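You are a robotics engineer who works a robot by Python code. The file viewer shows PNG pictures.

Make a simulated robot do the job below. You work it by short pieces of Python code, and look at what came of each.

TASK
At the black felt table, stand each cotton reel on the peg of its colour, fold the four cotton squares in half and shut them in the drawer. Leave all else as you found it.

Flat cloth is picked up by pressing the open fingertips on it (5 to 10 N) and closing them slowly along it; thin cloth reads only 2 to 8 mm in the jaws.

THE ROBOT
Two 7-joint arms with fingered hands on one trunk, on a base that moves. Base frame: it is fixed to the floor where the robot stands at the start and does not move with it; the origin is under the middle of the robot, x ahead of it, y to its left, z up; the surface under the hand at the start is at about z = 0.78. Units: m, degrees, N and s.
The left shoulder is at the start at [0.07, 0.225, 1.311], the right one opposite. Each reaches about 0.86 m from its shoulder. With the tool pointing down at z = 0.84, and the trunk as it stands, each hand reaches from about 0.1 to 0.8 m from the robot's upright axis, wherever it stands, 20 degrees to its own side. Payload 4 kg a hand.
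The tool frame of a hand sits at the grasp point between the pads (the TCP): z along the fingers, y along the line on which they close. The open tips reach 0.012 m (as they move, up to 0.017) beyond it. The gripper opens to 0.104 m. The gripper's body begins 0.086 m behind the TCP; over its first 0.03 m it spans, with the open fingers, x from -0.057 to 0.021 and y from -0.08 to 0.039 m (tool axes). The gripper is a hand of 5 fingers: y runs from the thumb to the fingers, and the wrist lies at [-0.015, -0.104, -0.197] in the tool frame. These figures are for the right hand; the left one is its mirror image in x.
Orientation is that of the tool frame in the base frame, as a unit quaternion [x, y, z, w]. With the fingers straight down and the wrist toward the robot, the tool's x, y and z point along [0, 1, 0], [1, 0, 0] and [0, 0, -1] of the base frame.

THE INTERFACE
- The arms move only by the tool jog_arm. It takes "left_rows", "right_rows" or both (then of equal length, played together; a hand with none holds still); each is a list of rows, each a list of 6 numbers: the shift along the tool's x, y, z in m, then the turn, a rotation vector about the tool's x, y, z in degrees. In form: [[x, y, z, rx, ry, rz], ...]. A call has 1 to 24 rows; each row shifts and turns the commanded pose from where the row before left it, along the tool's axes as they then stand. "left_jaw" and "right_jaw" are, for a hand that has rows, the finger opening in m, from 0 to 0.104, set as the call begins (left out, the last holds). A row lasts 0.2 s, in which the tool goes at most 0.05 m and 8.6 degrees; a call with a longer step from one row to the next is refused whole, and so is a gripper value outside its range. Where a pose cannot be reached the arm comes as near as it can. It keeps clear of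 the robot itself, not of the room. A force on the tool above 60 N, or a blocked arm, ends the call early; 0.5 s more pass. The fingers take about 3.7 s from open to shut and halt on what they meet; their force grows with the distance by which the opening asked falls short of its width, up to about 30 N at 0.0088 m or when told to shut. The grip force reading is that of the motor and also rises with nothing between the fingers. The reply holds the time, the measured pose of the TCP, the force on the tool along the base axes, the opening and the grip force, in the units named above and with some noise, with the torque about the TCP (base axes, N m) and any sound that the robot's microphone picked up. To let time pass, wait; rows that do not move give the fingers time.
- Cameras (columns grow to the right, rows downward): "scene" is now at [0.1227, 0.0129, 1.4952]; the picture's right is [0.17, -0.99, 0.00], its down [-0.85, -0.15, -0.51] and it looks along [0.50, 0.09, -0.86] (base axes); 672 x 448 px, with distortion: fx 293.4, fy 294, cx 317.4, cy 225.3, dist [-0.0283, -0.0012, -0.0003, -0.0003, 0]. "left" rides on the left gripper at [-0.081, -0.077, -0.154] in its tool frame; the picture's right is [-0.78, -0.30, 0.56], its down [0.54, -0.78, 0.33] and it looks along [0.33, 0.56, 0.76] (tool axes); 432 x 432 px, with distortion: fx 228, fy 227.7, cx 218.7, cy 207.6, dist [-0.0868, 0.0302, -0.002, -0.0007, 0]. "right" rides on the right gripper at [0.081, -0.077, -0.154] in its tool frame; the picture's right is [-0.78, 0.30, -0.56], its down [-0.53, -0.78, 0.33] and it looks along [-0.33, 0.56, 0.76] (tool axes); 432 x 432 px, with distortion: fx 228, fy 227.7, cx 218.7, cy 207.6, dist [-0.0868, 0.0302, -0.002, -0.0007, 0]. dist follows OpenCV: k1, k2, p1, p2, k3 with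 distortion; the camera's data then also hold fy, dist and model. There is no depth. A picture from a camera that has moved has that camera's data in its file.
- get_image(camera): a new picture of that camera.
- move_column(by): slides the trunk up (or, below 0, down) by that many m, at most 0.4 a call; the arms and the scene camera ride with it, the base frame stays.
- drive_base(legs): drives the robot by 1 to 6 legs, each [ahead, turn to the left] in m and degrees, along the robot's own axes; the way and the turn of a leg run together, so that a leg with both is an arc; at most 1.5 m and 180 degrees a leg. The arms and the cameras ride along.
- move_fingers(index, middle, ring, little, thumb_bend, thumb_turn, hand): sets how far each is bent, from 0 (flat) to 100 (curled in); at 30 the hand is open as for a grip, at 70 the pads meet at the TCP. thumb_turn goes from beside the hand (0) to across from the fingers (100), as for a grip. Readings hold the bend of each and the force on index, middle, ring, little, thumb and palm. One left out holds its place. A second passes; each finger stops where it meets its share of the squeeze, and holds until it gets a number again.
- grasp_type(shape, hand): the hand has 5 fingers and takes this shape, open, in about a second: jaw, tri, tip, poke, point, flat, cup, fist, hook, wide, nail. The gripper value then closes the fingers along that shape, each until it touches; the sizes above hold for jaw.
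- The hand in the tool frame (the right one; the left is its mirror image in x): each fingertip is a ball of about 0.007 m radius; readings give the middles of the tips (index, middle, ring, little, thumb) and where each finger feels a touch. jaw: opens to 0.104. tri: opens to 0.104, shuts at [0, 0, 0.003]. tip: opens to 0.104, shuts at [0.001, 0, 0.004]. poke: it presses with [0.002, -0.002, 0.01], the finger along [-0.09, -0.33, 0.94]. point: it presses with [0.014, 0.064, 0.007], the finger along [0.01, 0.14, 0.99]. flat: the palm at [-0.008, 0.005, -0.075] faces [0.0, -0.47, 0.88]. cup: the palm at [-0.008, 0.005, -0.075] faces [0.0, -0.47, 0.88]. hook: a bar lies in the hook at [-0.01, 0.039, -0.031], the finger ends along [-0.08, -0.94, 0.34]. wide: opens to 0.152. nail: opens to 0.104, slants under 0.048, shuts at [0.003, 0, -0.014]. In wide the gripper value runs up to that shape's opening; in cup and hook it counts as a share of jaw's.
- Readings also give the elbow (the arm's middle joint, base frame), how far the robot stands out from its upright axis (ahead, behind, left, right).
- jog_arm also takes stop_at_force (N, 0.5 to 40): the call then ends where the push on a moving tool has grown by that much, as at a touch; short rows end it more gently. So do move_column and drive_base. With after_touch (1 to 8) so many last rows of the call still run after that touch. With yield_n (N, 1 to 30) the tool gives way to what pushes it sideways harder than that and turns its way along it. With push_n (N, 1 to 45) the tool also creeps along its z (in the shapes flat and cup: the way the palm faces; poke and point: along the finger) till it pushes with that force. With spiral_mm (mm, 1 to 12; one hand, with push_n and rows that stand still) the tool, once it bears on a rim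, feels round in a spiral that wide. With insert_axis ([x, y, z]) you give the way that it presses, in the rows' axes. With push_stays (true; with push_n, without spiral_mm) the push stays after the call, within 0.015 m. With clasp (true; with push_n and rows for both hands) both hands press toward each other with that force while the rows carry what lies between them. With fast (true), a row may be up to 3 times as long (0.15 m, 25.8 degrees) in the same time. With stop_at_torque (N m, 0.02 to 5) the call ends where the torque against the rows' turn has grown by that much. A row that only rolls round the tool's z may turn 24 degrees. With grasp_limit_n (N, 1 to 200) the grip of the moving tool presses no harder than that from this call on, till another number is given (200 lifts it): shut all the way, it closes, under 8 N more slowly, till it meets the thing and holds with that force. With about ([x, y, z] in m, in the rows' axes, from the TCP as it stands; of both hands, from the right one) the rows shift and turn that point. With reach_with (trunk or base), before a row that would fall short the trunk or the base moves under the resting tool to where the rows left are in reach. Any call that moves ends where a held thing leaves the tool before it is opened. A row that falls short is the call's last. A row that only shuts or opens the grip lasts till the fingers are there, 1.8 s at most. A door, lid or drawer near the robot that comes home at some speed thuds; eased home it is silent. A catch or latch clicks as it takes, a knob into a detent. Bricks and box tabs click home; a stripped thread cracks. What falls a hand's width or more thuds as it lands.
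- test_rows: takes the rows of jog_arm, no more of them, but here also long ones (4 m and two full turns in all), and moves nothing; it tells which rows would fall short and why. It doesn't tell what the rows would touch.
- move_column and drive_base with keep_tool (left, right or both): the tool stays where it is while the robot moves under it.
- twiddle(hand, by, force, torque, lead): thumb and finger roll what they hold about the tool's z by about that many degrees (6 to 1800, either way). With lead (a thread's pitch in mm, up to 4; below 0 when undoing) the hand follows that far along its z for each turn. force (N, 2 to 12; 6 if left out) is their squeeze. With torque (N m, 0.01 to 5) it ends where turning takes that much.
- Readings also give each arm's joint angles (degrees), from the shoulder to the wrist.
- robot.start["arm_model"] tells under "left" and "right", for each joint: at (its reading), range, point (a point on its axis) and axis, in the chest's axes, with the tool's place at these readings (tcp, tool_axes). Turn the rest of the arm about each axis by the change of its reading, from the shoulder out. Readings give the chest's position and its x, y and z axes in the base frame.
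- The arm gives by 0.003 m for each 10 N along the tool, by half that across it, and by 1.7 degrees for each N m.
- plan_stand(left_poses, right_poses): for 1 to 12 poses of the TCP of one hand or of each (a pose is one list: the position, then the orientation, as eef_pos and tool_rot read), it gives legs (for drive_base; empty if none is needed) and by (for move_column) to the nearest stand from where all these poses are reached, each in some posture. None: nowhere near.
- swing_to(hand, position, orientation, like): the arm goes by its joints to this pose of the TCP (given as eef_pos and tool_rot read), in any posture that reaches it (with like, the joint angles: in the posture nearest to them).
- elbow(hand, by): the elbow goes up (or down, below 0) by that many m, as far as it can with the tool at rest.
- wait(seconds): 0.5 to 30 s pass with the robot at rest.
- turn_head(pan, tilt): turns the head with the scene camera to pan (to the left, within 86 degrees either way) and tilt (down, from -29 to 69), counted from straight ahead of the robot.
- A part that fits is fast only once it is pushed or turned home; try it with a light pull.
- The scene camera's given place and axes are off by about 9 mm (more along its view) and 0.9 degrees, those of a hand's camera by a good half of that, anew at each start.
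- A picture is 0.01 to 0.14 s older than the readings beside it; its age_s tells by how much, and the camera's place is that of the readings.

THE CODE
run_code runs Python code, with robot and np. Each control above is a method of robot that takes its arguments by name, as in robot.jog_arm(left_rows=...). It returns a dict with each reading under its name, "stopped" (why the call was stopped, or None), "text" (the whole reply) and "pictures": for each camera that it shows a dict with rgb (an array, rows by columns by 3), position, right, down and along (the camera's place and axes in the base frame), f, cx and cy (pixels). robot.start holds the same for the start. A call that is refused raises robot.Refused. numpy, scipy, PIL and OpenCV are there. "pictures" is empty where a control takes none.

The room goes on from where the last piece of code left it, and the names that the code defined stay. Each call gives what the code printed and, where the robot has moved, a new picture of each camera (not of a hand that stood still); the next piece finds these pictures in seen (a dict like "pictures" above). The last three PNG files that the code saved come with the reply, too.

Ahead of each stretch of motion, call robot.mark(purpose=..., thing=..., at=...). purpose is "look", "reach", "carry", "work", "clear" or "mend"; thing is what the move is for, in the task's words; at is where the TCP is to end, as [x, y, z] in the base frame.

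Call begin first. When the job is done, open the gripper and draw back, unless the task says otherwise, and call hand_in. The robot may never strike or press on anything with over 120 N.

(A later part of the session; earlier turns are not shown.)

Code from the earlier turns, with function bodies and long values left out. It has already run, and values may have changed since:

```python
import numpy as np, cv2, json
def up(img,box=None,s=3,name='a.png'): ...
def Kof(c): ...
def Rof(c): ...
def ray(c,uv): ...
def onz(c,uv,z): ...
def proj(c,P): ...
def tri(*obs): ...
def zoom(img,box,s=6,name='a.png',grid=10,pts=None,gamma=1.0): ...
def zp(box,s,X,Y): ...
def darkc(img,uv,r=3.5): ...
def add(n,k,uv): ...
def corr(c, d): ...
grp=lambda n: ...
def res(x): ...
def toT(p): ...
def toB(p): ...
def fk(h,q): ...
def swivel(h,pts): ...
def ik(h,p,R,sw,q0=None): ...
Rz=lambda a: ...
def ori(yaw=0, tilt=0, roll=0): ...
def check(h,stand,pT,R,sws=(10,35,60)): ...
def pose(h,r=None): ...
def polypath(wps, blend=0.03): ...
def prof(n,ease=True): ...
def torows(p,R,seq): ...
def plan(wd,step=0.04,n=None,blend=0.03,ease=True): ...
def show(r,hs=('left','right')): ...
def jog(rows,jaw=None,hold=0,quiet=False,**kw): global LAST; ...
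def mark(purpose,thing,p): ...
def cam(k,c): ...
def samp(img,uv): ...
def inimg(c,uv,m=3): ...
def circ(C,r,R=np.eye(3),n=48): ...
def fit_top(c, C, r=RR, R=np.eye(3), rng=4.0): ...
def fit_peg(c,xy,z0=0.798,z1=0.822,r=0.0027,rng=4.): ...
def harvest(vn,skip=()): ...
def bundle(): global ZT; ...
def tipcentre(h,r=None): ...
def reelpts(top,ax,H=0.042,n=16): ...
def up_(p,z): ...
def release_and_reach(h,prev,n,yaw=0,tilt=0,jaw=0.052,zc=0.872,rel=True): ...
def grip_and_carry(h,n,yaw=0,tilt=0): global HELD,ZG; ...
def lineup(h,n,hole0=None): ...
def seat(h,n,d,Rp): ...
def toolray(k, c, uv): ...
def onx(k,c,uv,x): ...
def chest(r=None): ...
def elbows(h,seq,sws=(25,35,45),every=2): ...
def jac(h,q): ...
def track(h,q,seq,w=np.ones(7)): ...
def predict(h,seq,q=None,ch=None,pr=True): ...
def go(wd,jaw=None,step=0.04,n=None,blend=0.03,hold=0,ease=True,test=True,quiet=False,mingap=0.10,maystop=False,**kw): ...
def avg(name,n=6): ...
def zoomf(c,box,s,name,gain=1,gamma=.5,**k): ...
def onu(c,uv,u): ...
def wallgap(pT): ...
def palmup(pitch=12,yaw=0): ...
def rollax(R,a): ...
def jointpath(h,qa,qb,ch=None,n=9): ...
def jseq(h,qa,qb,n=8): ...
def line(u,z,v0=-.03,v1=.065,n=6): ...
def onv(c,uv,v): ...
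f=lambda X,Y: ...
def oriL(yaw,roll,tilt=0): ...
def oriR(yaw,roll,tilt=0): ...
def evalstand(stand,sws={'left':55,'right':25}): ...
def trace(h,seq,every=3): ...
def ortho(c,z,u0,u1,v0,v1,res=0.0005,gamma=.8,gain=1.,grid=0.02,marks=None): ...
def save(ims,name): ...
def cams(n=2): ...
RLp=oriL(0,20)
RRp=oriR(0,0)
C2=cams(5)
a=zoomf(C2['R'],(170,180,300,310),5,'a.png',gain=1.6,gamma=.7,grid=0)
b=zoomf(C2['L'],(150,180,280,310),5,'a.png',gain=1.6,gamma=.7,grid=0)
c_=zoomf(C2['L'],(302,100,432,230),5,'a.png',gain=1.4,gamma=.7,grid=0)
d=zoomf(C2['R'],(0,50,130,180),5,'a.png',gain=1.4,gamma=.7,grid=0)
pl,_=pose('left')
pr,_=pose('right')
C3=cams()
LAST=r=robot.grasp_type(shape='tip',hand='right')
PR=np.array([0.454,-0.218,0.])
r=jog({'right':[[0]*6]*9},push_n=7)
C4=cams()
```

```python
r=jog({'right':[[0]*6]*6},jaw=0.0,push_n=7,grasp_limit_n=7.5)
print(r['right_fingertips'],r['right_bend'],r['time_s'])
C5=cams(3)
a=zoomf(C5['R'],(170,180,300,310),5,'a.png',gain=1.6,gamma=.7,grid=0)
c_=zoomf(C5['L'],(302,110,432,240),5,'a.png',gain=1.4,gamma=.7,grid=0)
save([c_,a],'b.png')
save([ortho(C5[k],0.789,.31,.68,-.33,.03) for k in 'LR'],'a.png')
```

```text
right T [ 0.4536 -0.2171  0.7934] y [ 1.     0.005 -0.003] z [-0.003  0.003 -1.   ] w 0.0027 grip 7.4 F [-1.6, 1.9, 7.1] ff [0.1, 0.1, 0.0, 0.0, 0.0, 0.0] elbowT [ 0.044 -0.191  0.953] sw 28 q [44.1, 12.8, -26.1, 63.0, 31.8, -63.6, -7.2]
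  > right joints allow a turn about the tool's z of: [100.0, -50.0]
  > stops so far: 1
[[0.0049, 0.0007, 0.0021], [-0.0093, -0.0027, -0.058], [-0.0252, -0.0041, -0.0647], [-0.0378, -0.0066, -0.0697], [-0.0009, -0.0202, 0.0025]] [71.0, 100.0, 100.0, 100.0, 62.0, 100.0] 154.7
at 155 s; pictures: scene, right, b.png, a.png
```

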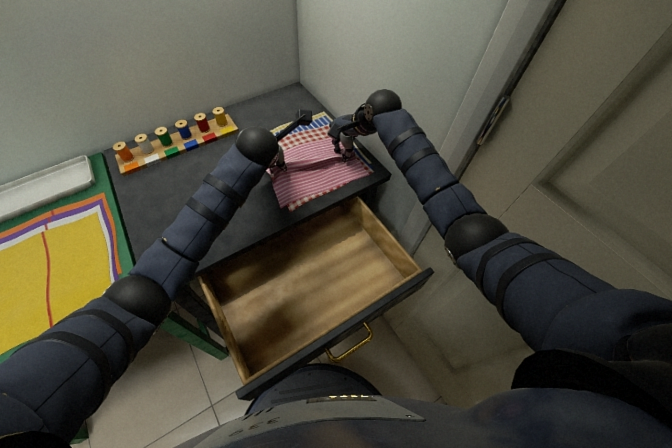

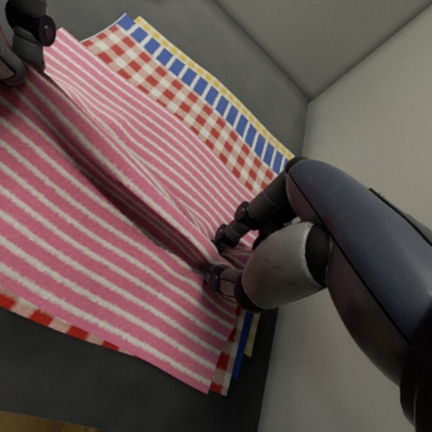

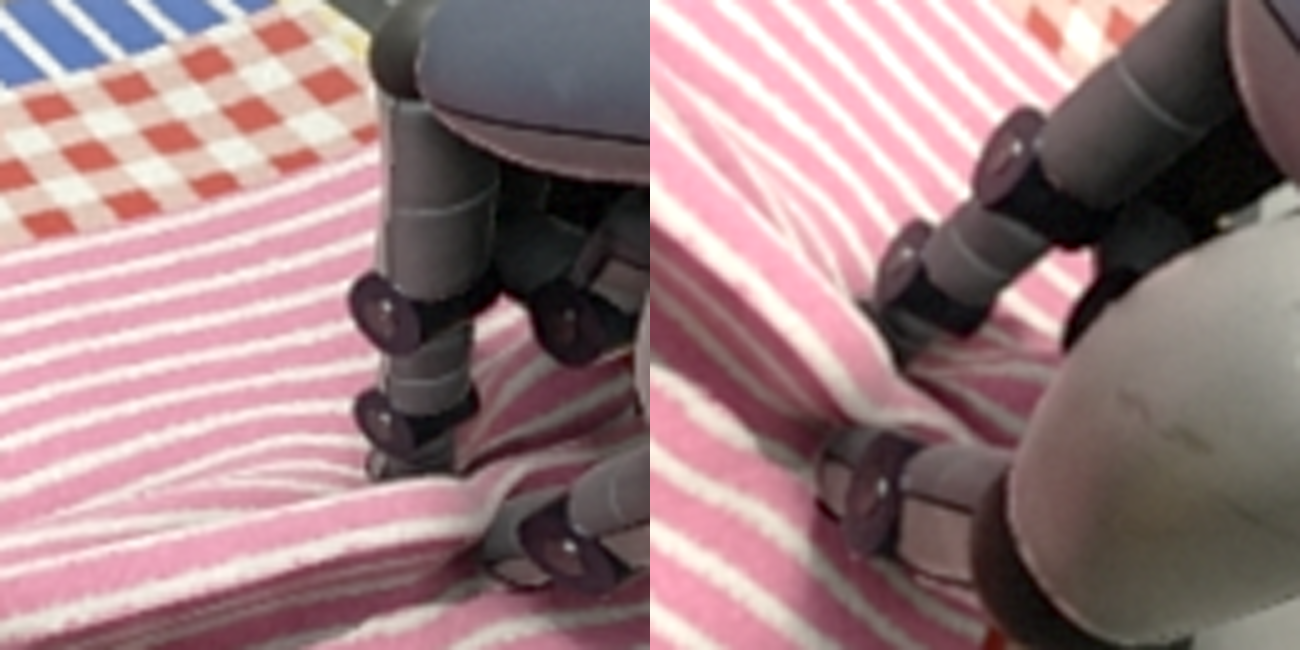

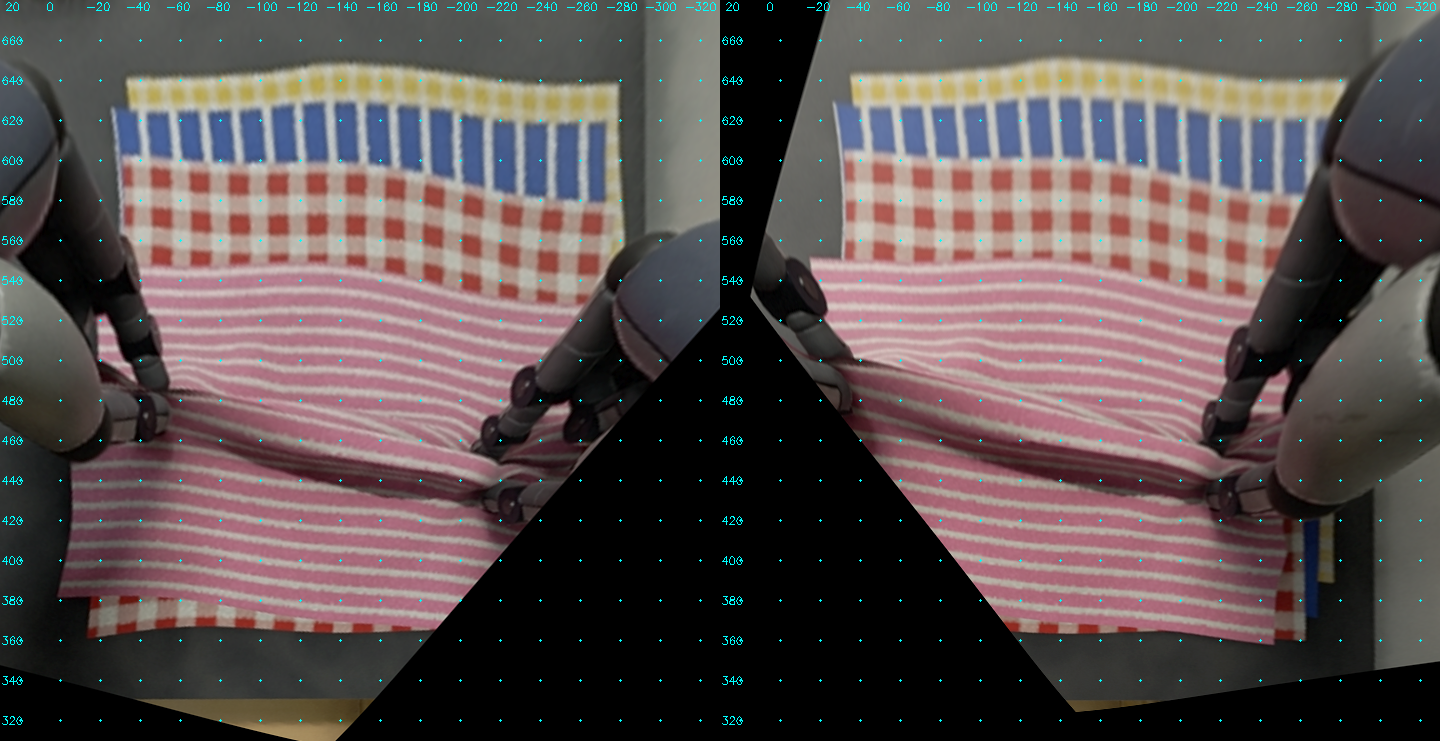

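```python
pr,_=pose('right')
mark('work','pink cotton square',pr+[0,0,0.14])
r=go({'right':[(pr+toB([0.008,0,0.03]),RRp)]},step=0.01)
print(r['right_fingertips'],r['right_bend'])
C6=cams(3)
a=zoomf(C6['R'],(130,170,300,420),4,'a.png',gain=1.6,gamma=.7,grid=0)
c_=zoomf(C6['L'],(262,60,432,310),4,'a.png',gain=1.4,gamma=.7,grid=0)
save([c_,a],'b.png')
save([ortho(C6[k],0.789,.31,.68,-.33,.03) for k in 'LR'],'a.png')
```

```text
pred right elbow gap 0.119 at [ 0.054 -0.193  0.965] wrist gap 0.072 low [ 0.045 -0.191  0.955] end sw 28 margin j2 35 q [ 47.  12. -26.  64.  31. -67.  -6.]
right T [ 0.4617 -0.2176  0.8186] y [ 1.    -0.005  0.007] z [ 0.007  0.001 -1.   ] w 0.0 grip 7.3 F [0.3, 0.6, 1.6] ff [0.0, 0.0, 0.1, 0.0, 0.1, 0.1] elbowT [ 0.052 -0.193  0.961] sw 28 q [46.2, 12.6, -26.0, 64.2, 31.2, -66.1, -5.7]
  > right joints allow a turn about the tool's z of: [100.0, -50.0]
  > stops so far: 1
[[0.0049, -0.001, 0.0029], [-0.0095, -0.0035, -0.0599], [-0.0251, -0.0041, -0.0662], [-0.0378, -0.0066, -0.0697], [-0.0003, -0.0159, 0.0034]] [71.0, 100.0, 100.0, 100.0, 63.0, 100.0]
at 156 s; pictures: scene, right, b.png, a.png
```

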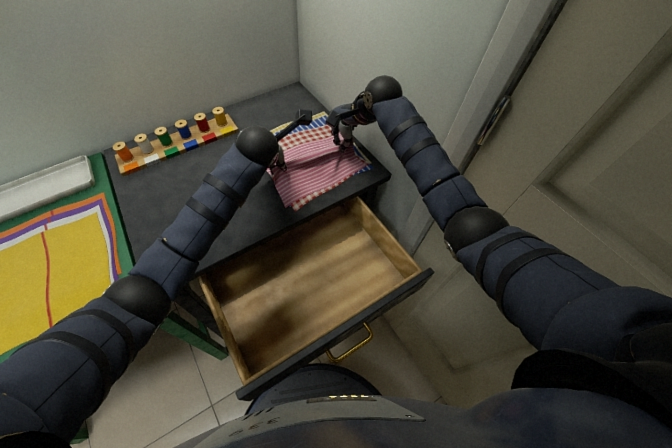

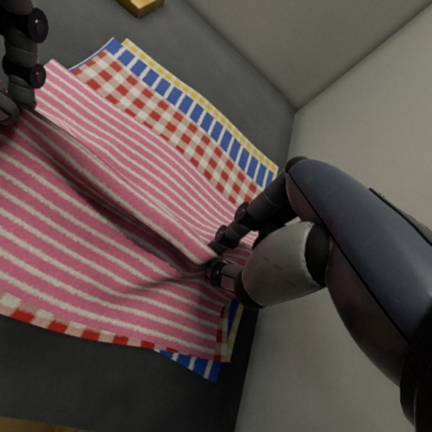

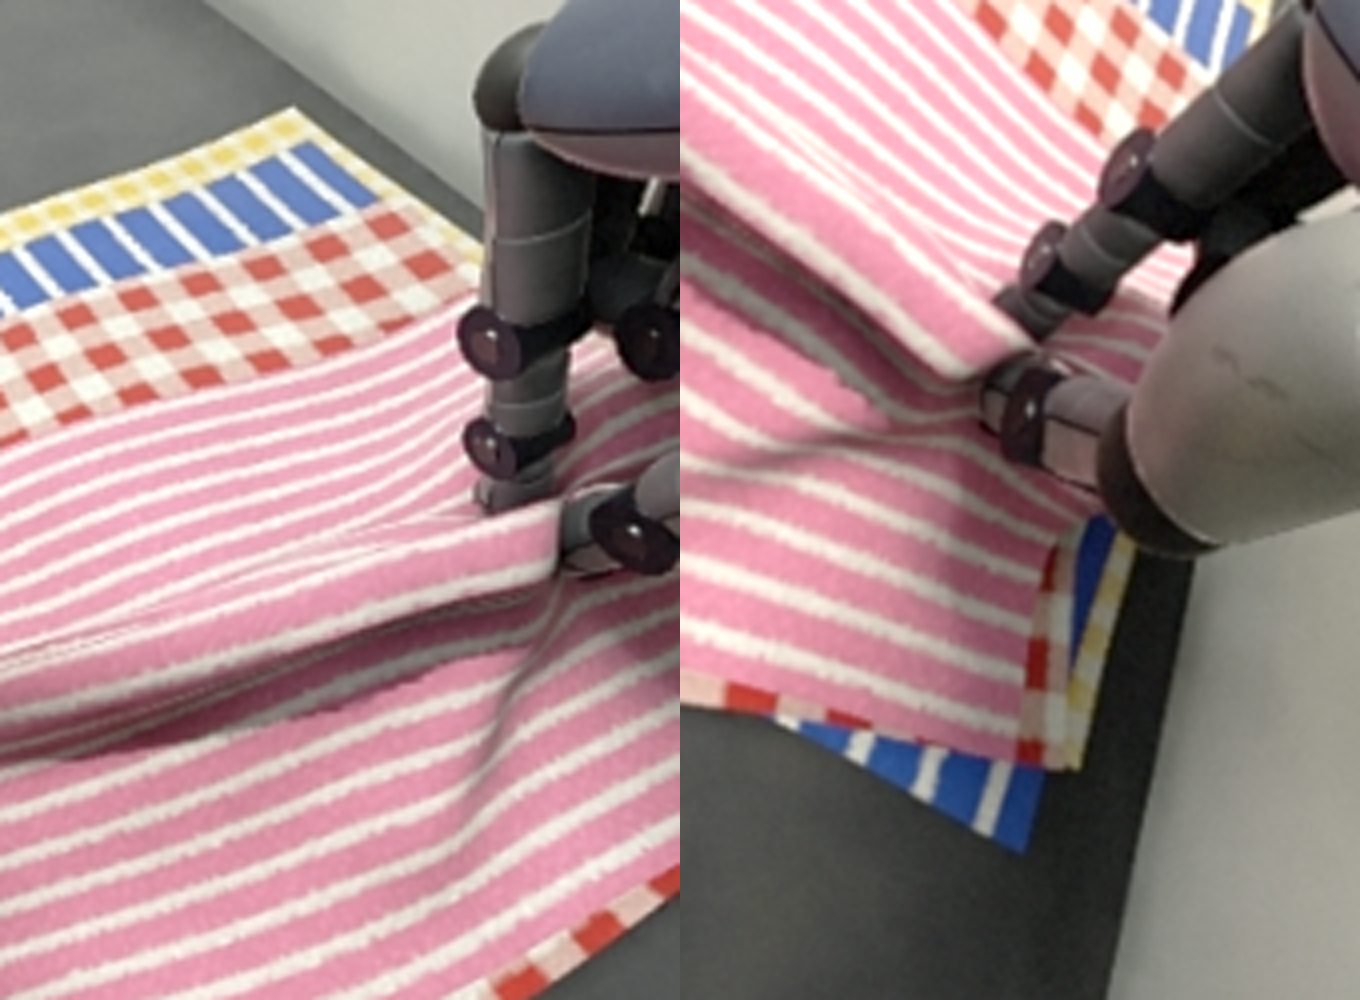

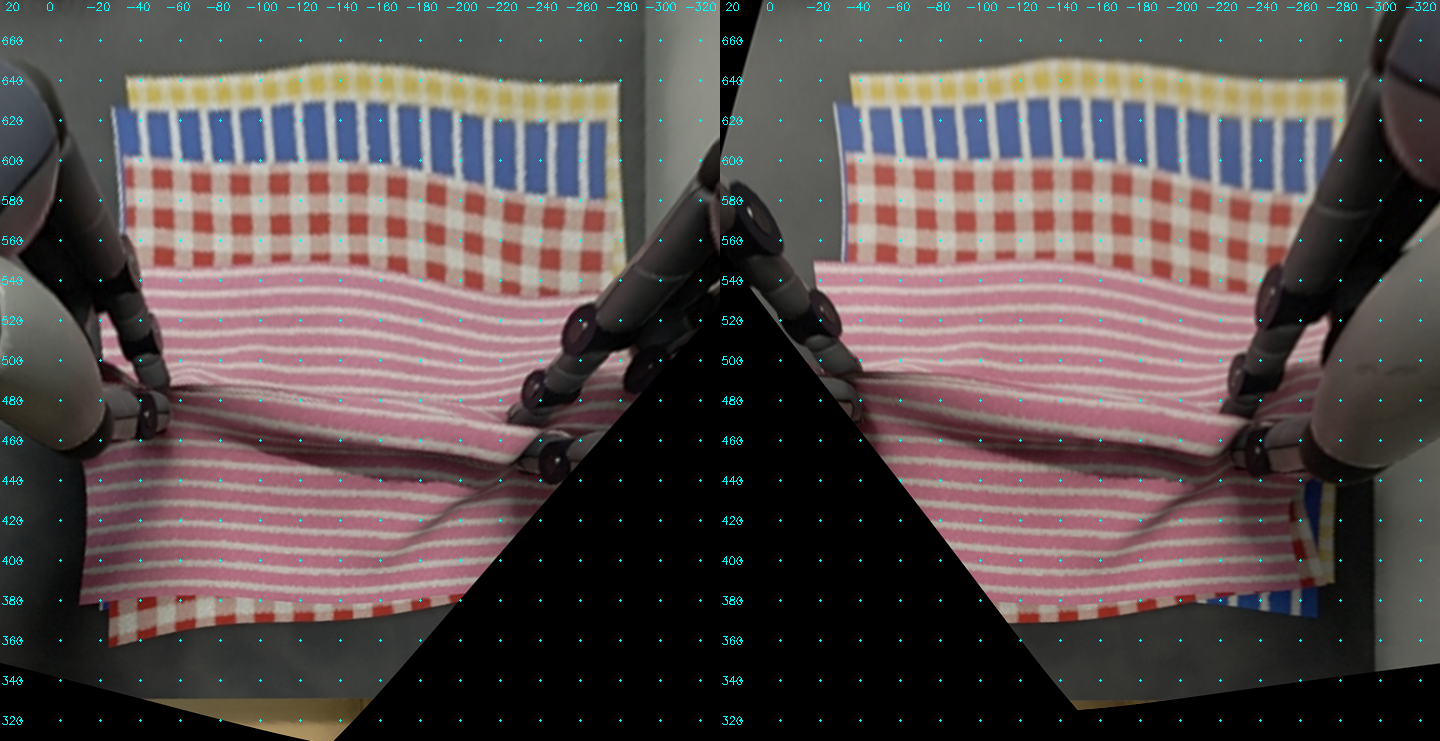

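```python
pl,_=pose('left'); pr,_=pose('right')
mark('mend','pink cotton square',pr+toB([-0.008,0,0.004]))
r=go({'left':[(pl+toB([0,-0.002,0.025]),RLp)],'right':[(pr+toB([-0.008,0,0.004]),RRp)]},n=5,jaw={'right':0.02})
print(r['right_fingertips'],r['right_bend'])
def look(n=3,z=0.789):
    global CC
    CC=cams(n)
    a=zoomf(CC['R'],(110,150,300,400),4,'a.png',gain=1.4,gamma=.7,grid=10)
    c_=zoomf(CC['L'],(262,60,432,310),4,'a.png',gain=1.3,gamma=.7,grid=10)
    save([c_,a],'b.png')
    save([ortho(CC[k],z,.31,.68,-.33,.03) for k in 'LR'],'a.png')
look()
```

```text
pred right elbow gap 0.116 at [ 0.047 -0.196  0.958] wrist gap 0.072 low [ 0.047 -0.196  0.958] end sw 28 margin j2 36 q [ 45.  13. -26.  67.  31. -68.  -5.]
left T [ 0.4678 -0.0537  0.8467] y [1.    0.003 0.   ] z [ 0.001 -0.341 -0.94 ] w 0.0061 grip 19.8 F [0.1, 0.3, -1.9] ff [0.0, 0.1, 0.1, 0.0, 0.0, 0.0] elbowT [0.239 0.296 0.933] sw 30 q [40.8, 4.1, -41.9, 83.1, 3.3, -79.5, 71.6]
right T [ 0.4539 -0.2181  0.8224] y [ 1.     0.001 -0.004] z [-0.004 -0.001 -1.   ] w 0.024 grip 0.0 F [0.3, 0.2, -0.5] ff [0.0, 0.0, 0.0, 0.1, 0.0, 0.0] elbowT [ 0.048 -0.197  0.959] sw 28 q [45.5, 13.4, -25.9, 66.6, 31.5, -67.9, -5.5]
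  > left joints allow a turn about the tool's z of: [140.0, -60.0]
  > right joints allow a turn about the tool's z of: [100.0, -50.0]
  > stops so far: 1
[[-0.0002, 0.0168, 0.0042], [-0.009, -0.0043, -0.0466], [-0.0256, -0.0067, -0.0551], [-0.0359, -0.0085, -0.0628], [0.0001, -0.019, 0.0026]] [62.0, 93.0, 95.0, 97.0, 61.0, 100.0]
at 158 s; pictures: scene, right, left, b.png, a.png
```

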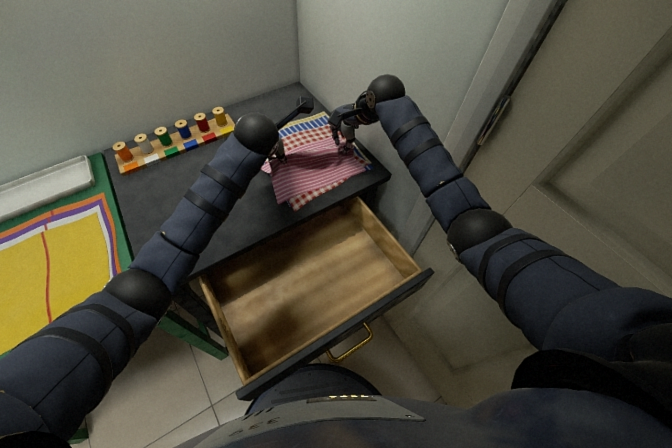

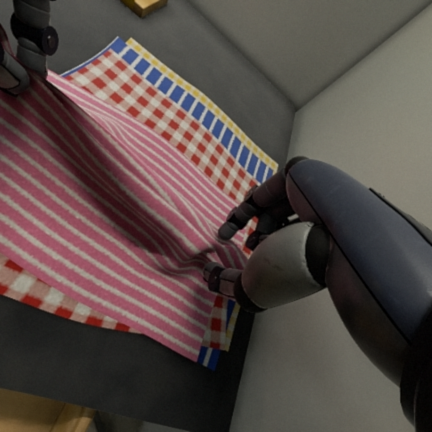

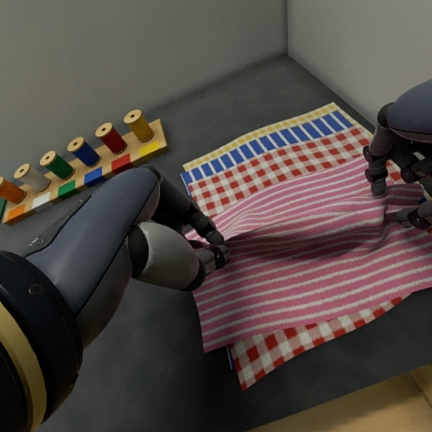

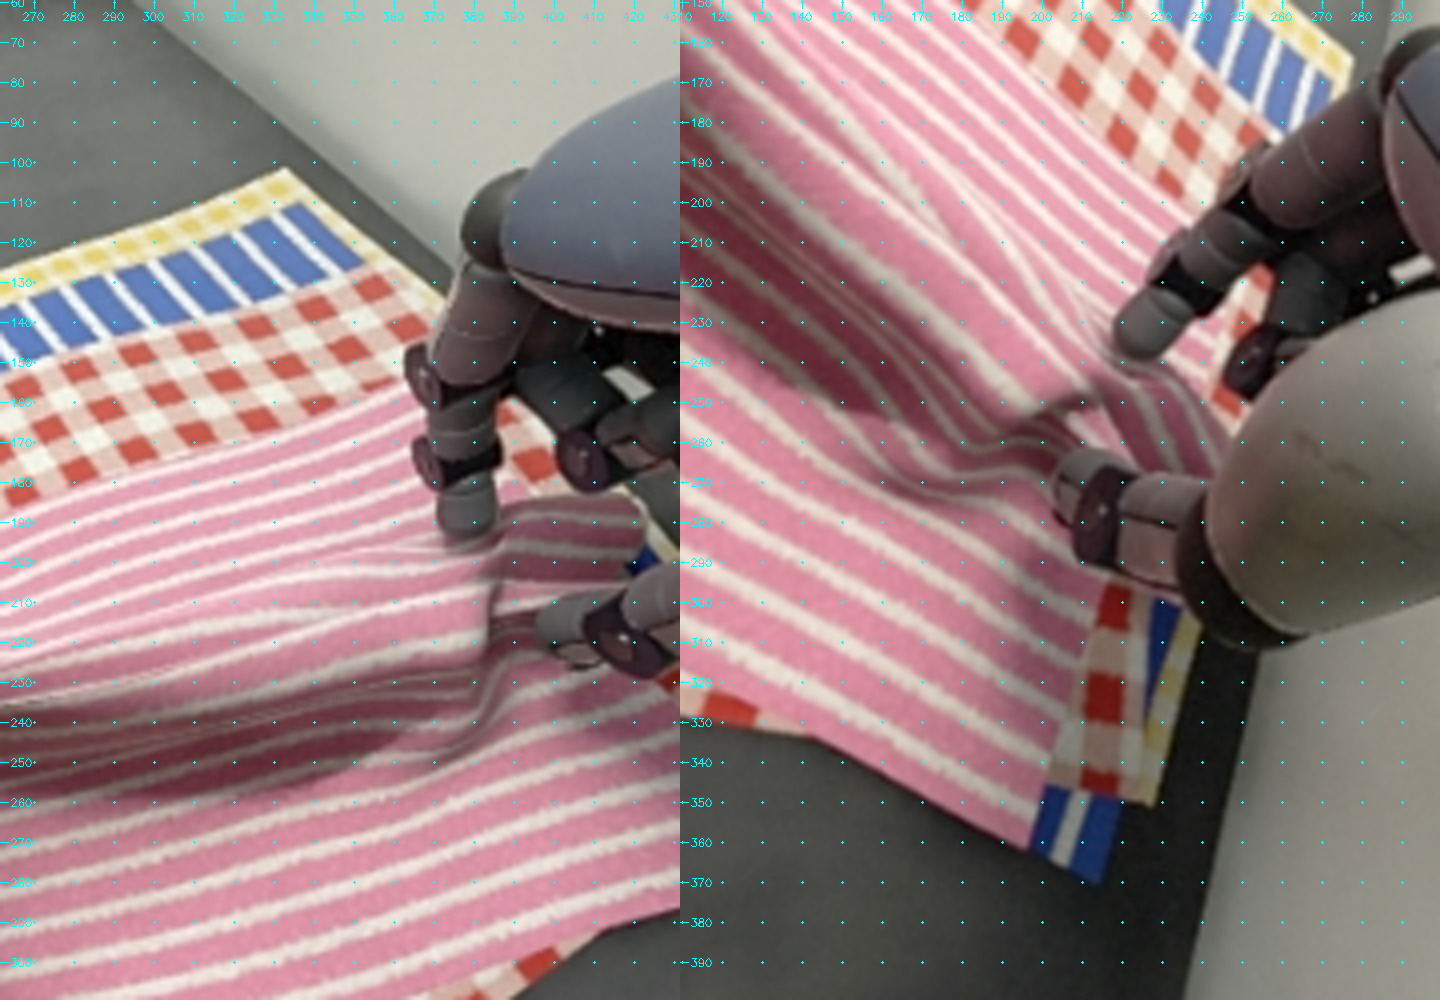

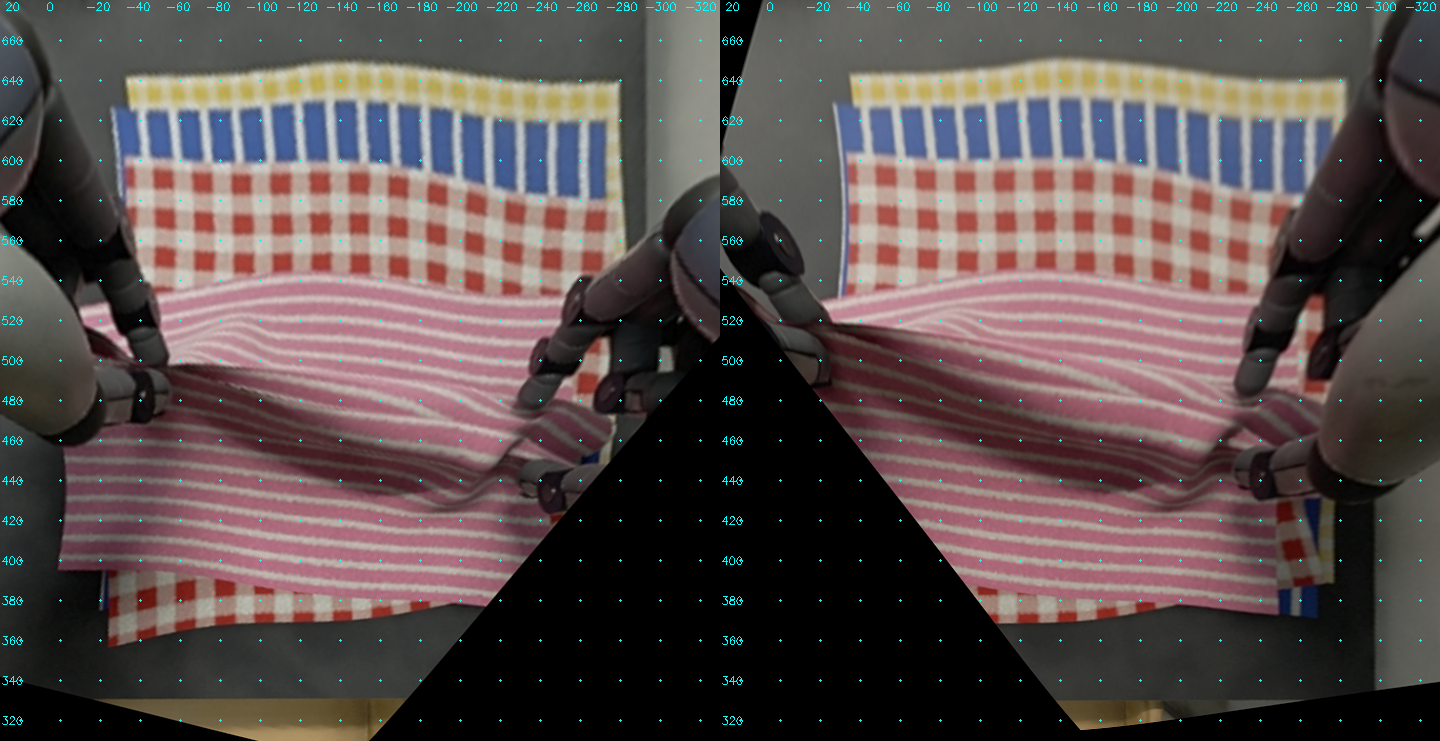

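```python
L_,R2_=CC['L'],CC['R']
for n,a,b in[('kink near',(383.5,220),(195,254)),('kink far',(385,204),(211.5,247.5)),('lobe start',(389,188),(219,240.5)),('base',(375,247),(175,279))]:
    P,e=tri((L_,a),(R2_,b)); print(n,toT(P),e)
for h in('left','right'):
    p,R_=pose(h); print(h,[toT(p+R_@np.array(LAST[h+'_fingertips'][i])) for i in(0,4)])
S_=cam('S',avg('scene',8))
zoomf(S_,(250,100,390,220),8,'a.png',gain=1.1,gamma=.8)
zoomf(CC['R'],(0,30,290,380),3.5,'b.png',gain=1.2,gamma=.8,grid=20)
```

```text
kink near [ 0.4397 -0.2003  0.8201] [0.0006, 0.0006]
kink far [ 0.4536 -0.2134  0.8168] [0.0002, 0.0002]
lobe start [ 0.4564 -0.2114  0.8352] [0.0034, 0.0034]
base [ 0.4421 -0.2306  0.7139] [0.0022, 0.0022]
left [array([ 0.4744, -0.0555,  0.8448]), array([ 0.4605, -0.0554,  0.8453])]
right [array([ 0.4707, -0.2183,  0.8181]), array([ 0.4349, -0.218 ,  0.8199])]
at 158 s; pictures: a.png, b.png
```

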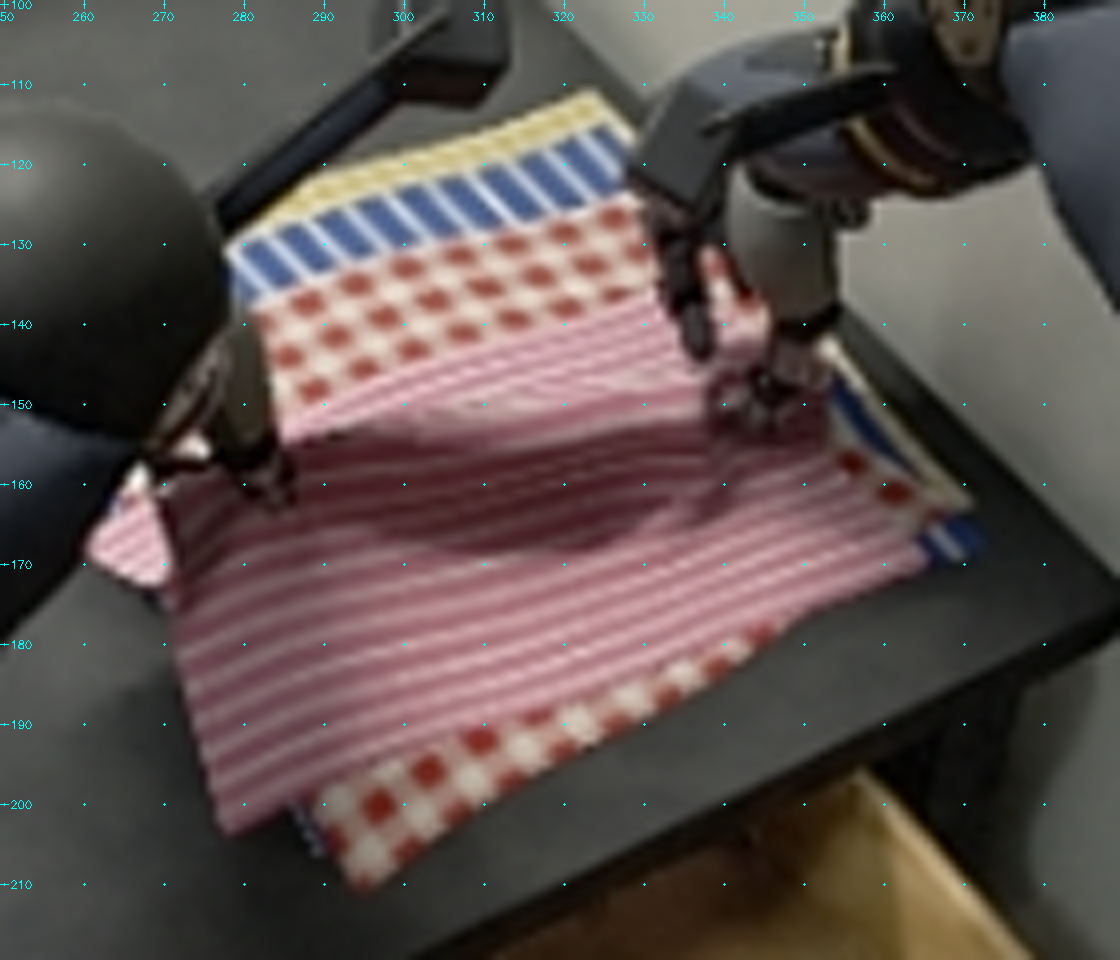

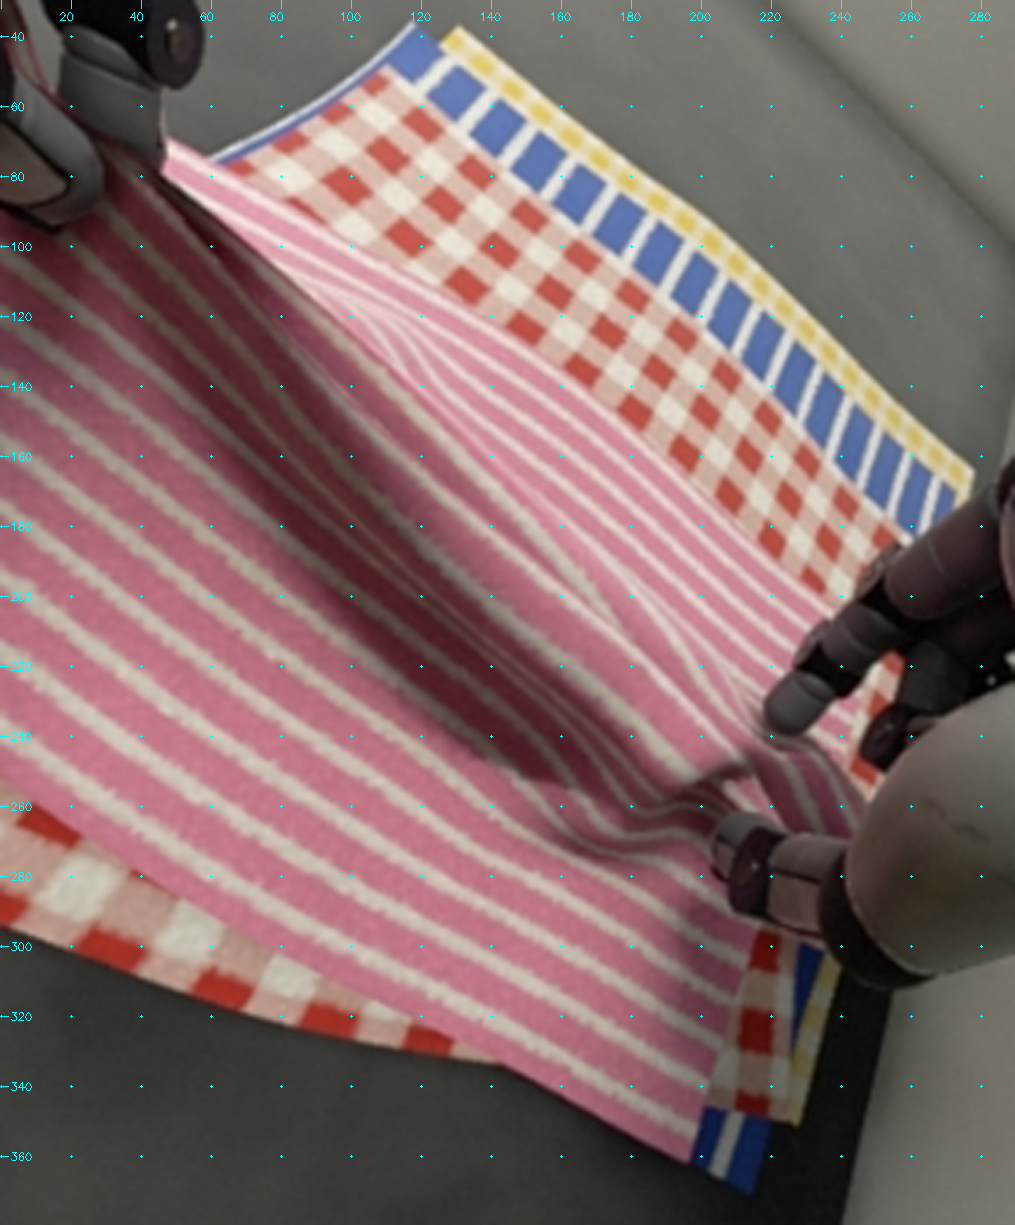

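```python
mark('mend','pink cotton square',toB([0.458,-0.165,0.832]))
r=go({'left':[(toB([0.467,0.004,0.885]),RLp)],'right':[(toB([0.457,-0.166,0.834]),RRp)]},n=7,jaw={'right':0.034})
def look2(n=3,z=0.789,box=(.31,.68,-.33,.10)):
    global CC
    CC=cams(n)
    a=zoomf(CC['R'],(0,0,330,432),2.4,'a.png',gain=1.2,gamma=.75,grid=20)
    c_=zoomf(CC['L'],(150,0,432,432),2.4,'a.png',gain=1.1,gamma=.75,grid=20)
    save([c_,a],'b.png')
    zoomf(CC['S'],(210,90,400,240),6,'a.png',gain=1.1,gamma=.8)
look2()
```

```text
pred right elbow gap 0.117 at [ 0.048 -0.195  0.959] wrist gap 0.075 low [ 0.052 -0.178  0.951] end sw 27 margin j2 33 q [ 44.  10. -28.  72.  27. -71.   1.]
left T [0.4671 0.0038 0.8849] y [1.    0.004 0.002] z [ 0.003 -0.34  -0.941] w 0.0061 grip 19.9 F [0.2, -2.3, -1.6] ff [0.0, 0.1, 0.0, 0.0, 0.0, 0.0] elbowT [0.258 0.349 0.939] sw 36 q [41.0, 13.8, -41.3, 96.3, 10.6, -86.3, 71.8]
right T [ 0.4566 -0.1656  0.8338] y [ 1.     0.001 -0.004] z [-0.004 -0.001 -1.   ] w 0.0366 grip 0.0 F [2.4, -0.6, 1.7] ff [0.1, 0.0, 0.0, 0.0, 0.0, 0.0] elbowT [ 0.051 -0.189  0.958] sw 32 q [45.5, 12.3, -32.0, 72.3, 29.5, -70.2, 3.6]
  > left joints allow a turn about the tool's z of: [180.0, -60.0]
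  > right joints allow a turn about the tool's z of: [100.0, -60.0]
  > stops so far: 1
at 160 s; pictures: scene, right, left, b.png, a.png
```

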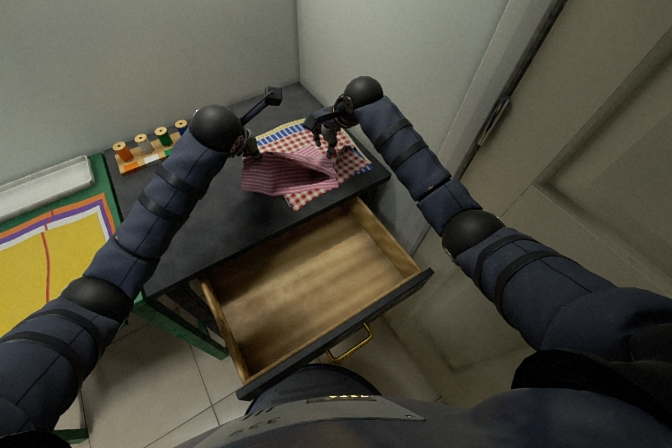

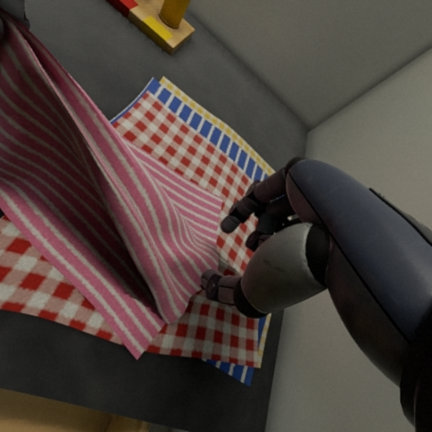

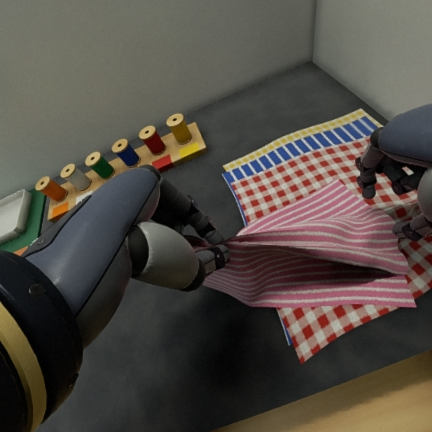

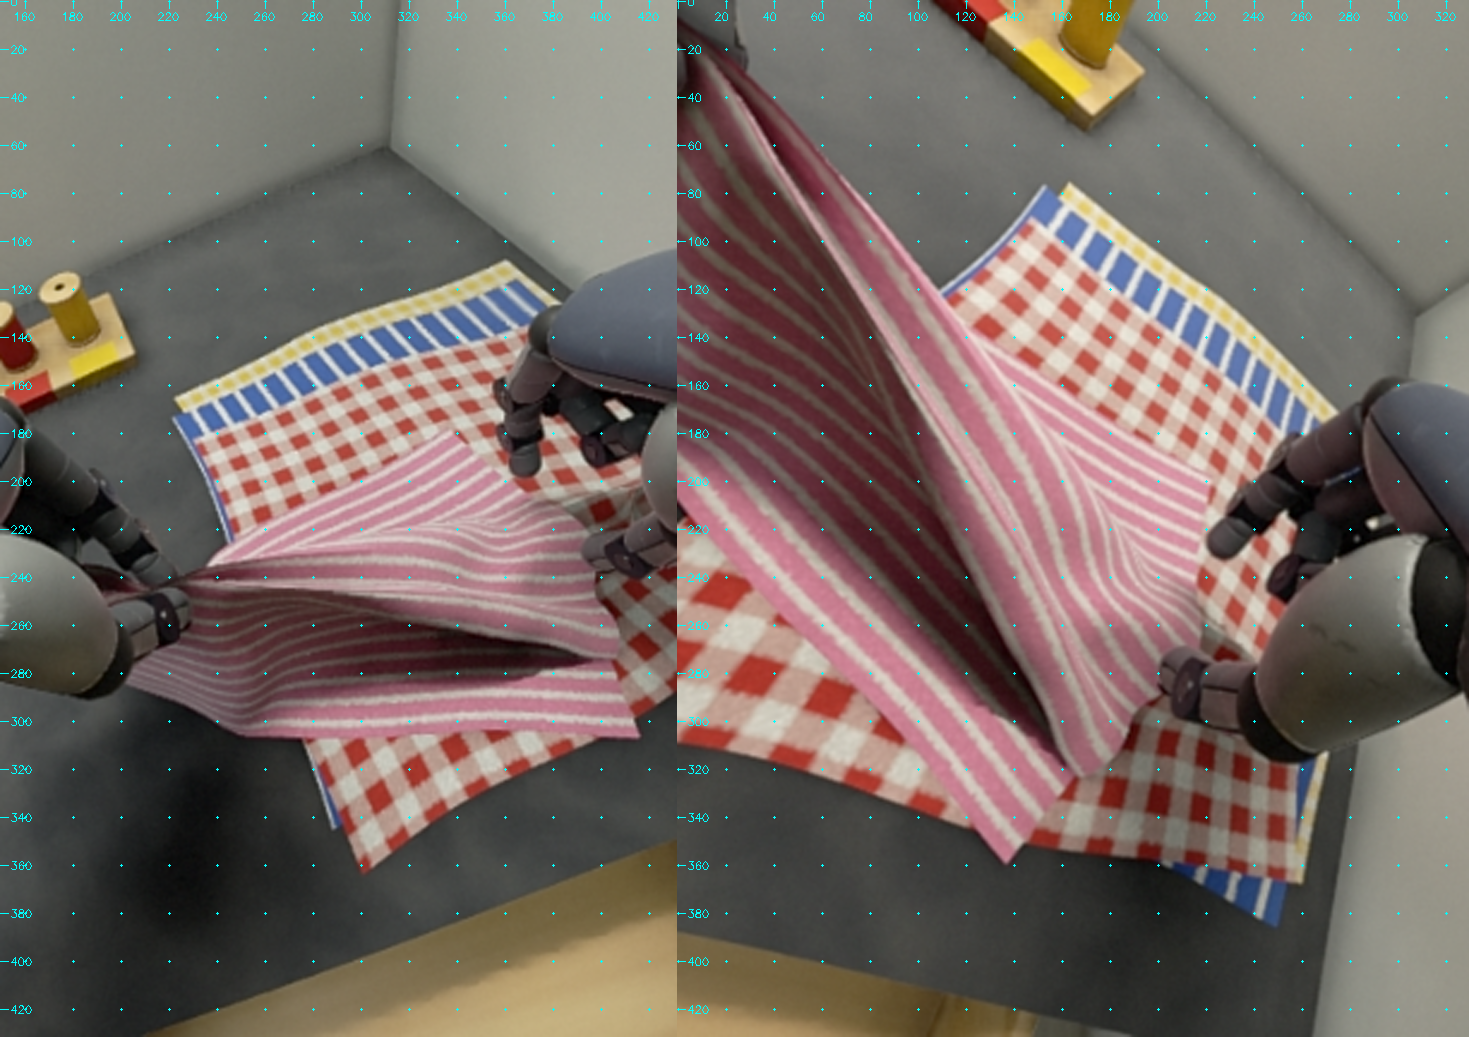

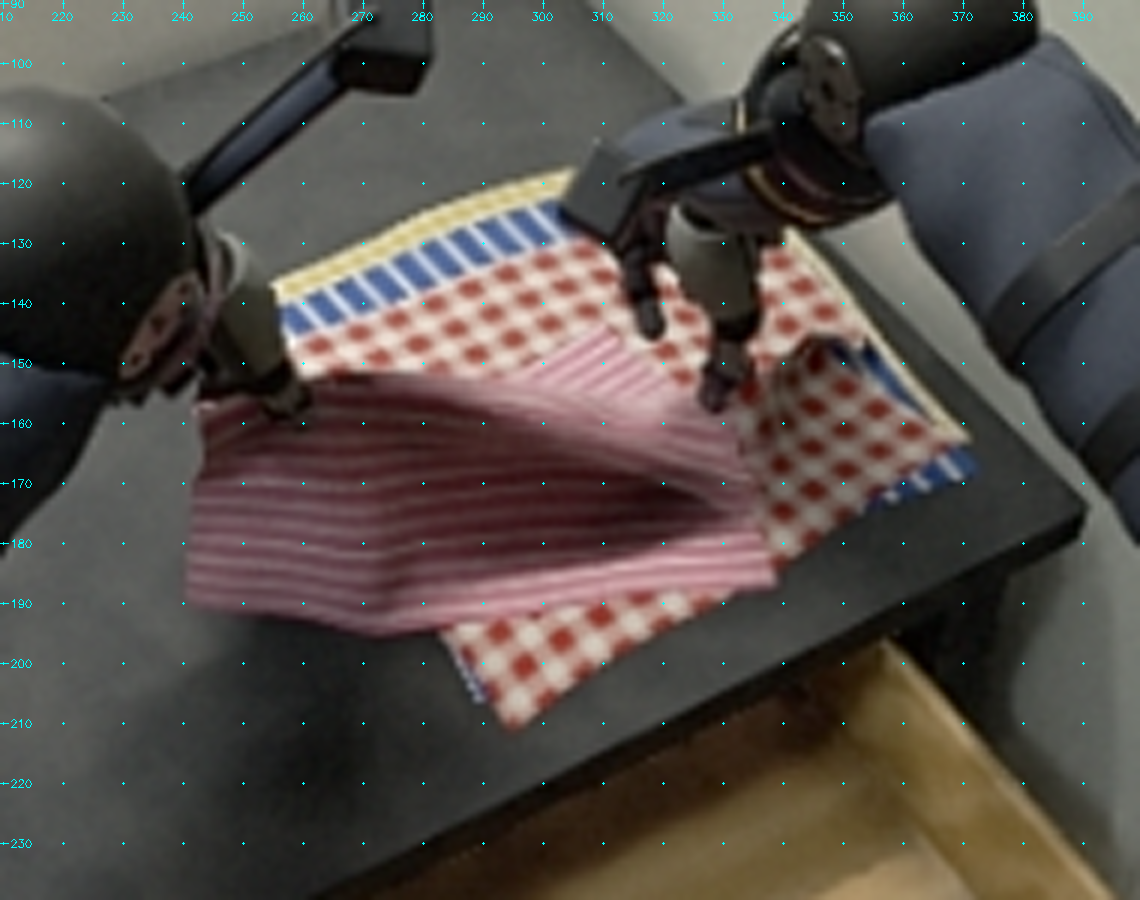

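```python
CC=cams(6)
a=zoomf(CC['R'],(120,180,240,370),6,'a.png',gain=1.3,gamma=.75,grid=10)
c_=zoomf(CC['L'],(312,150,432,340),6,'a.png',gain=1.2,gamma=.75,grid=10)
save([c_,a],'a.png')
for n,a,b in[('near corner',(415.5,306.5),(137,359)),('crest end',(407,273),(168,322)),('far corner',(338.5,179),(221,197))]:
    P,e=tri((CC['L'],a),(CC['R'],b)); print(n,toT(P),e)
```

```text
near corner [ 0.3626 -0.1624  0.7648] [0.0008, 0.0008]
crest end [ 0.3959 -0.1688  0.7825] [0.0004, 0.0004]
far corner [ 0.5252 -0.1626  0.8044] [0.0002, 0.0002]
at 160 s; pictures: a.png
```

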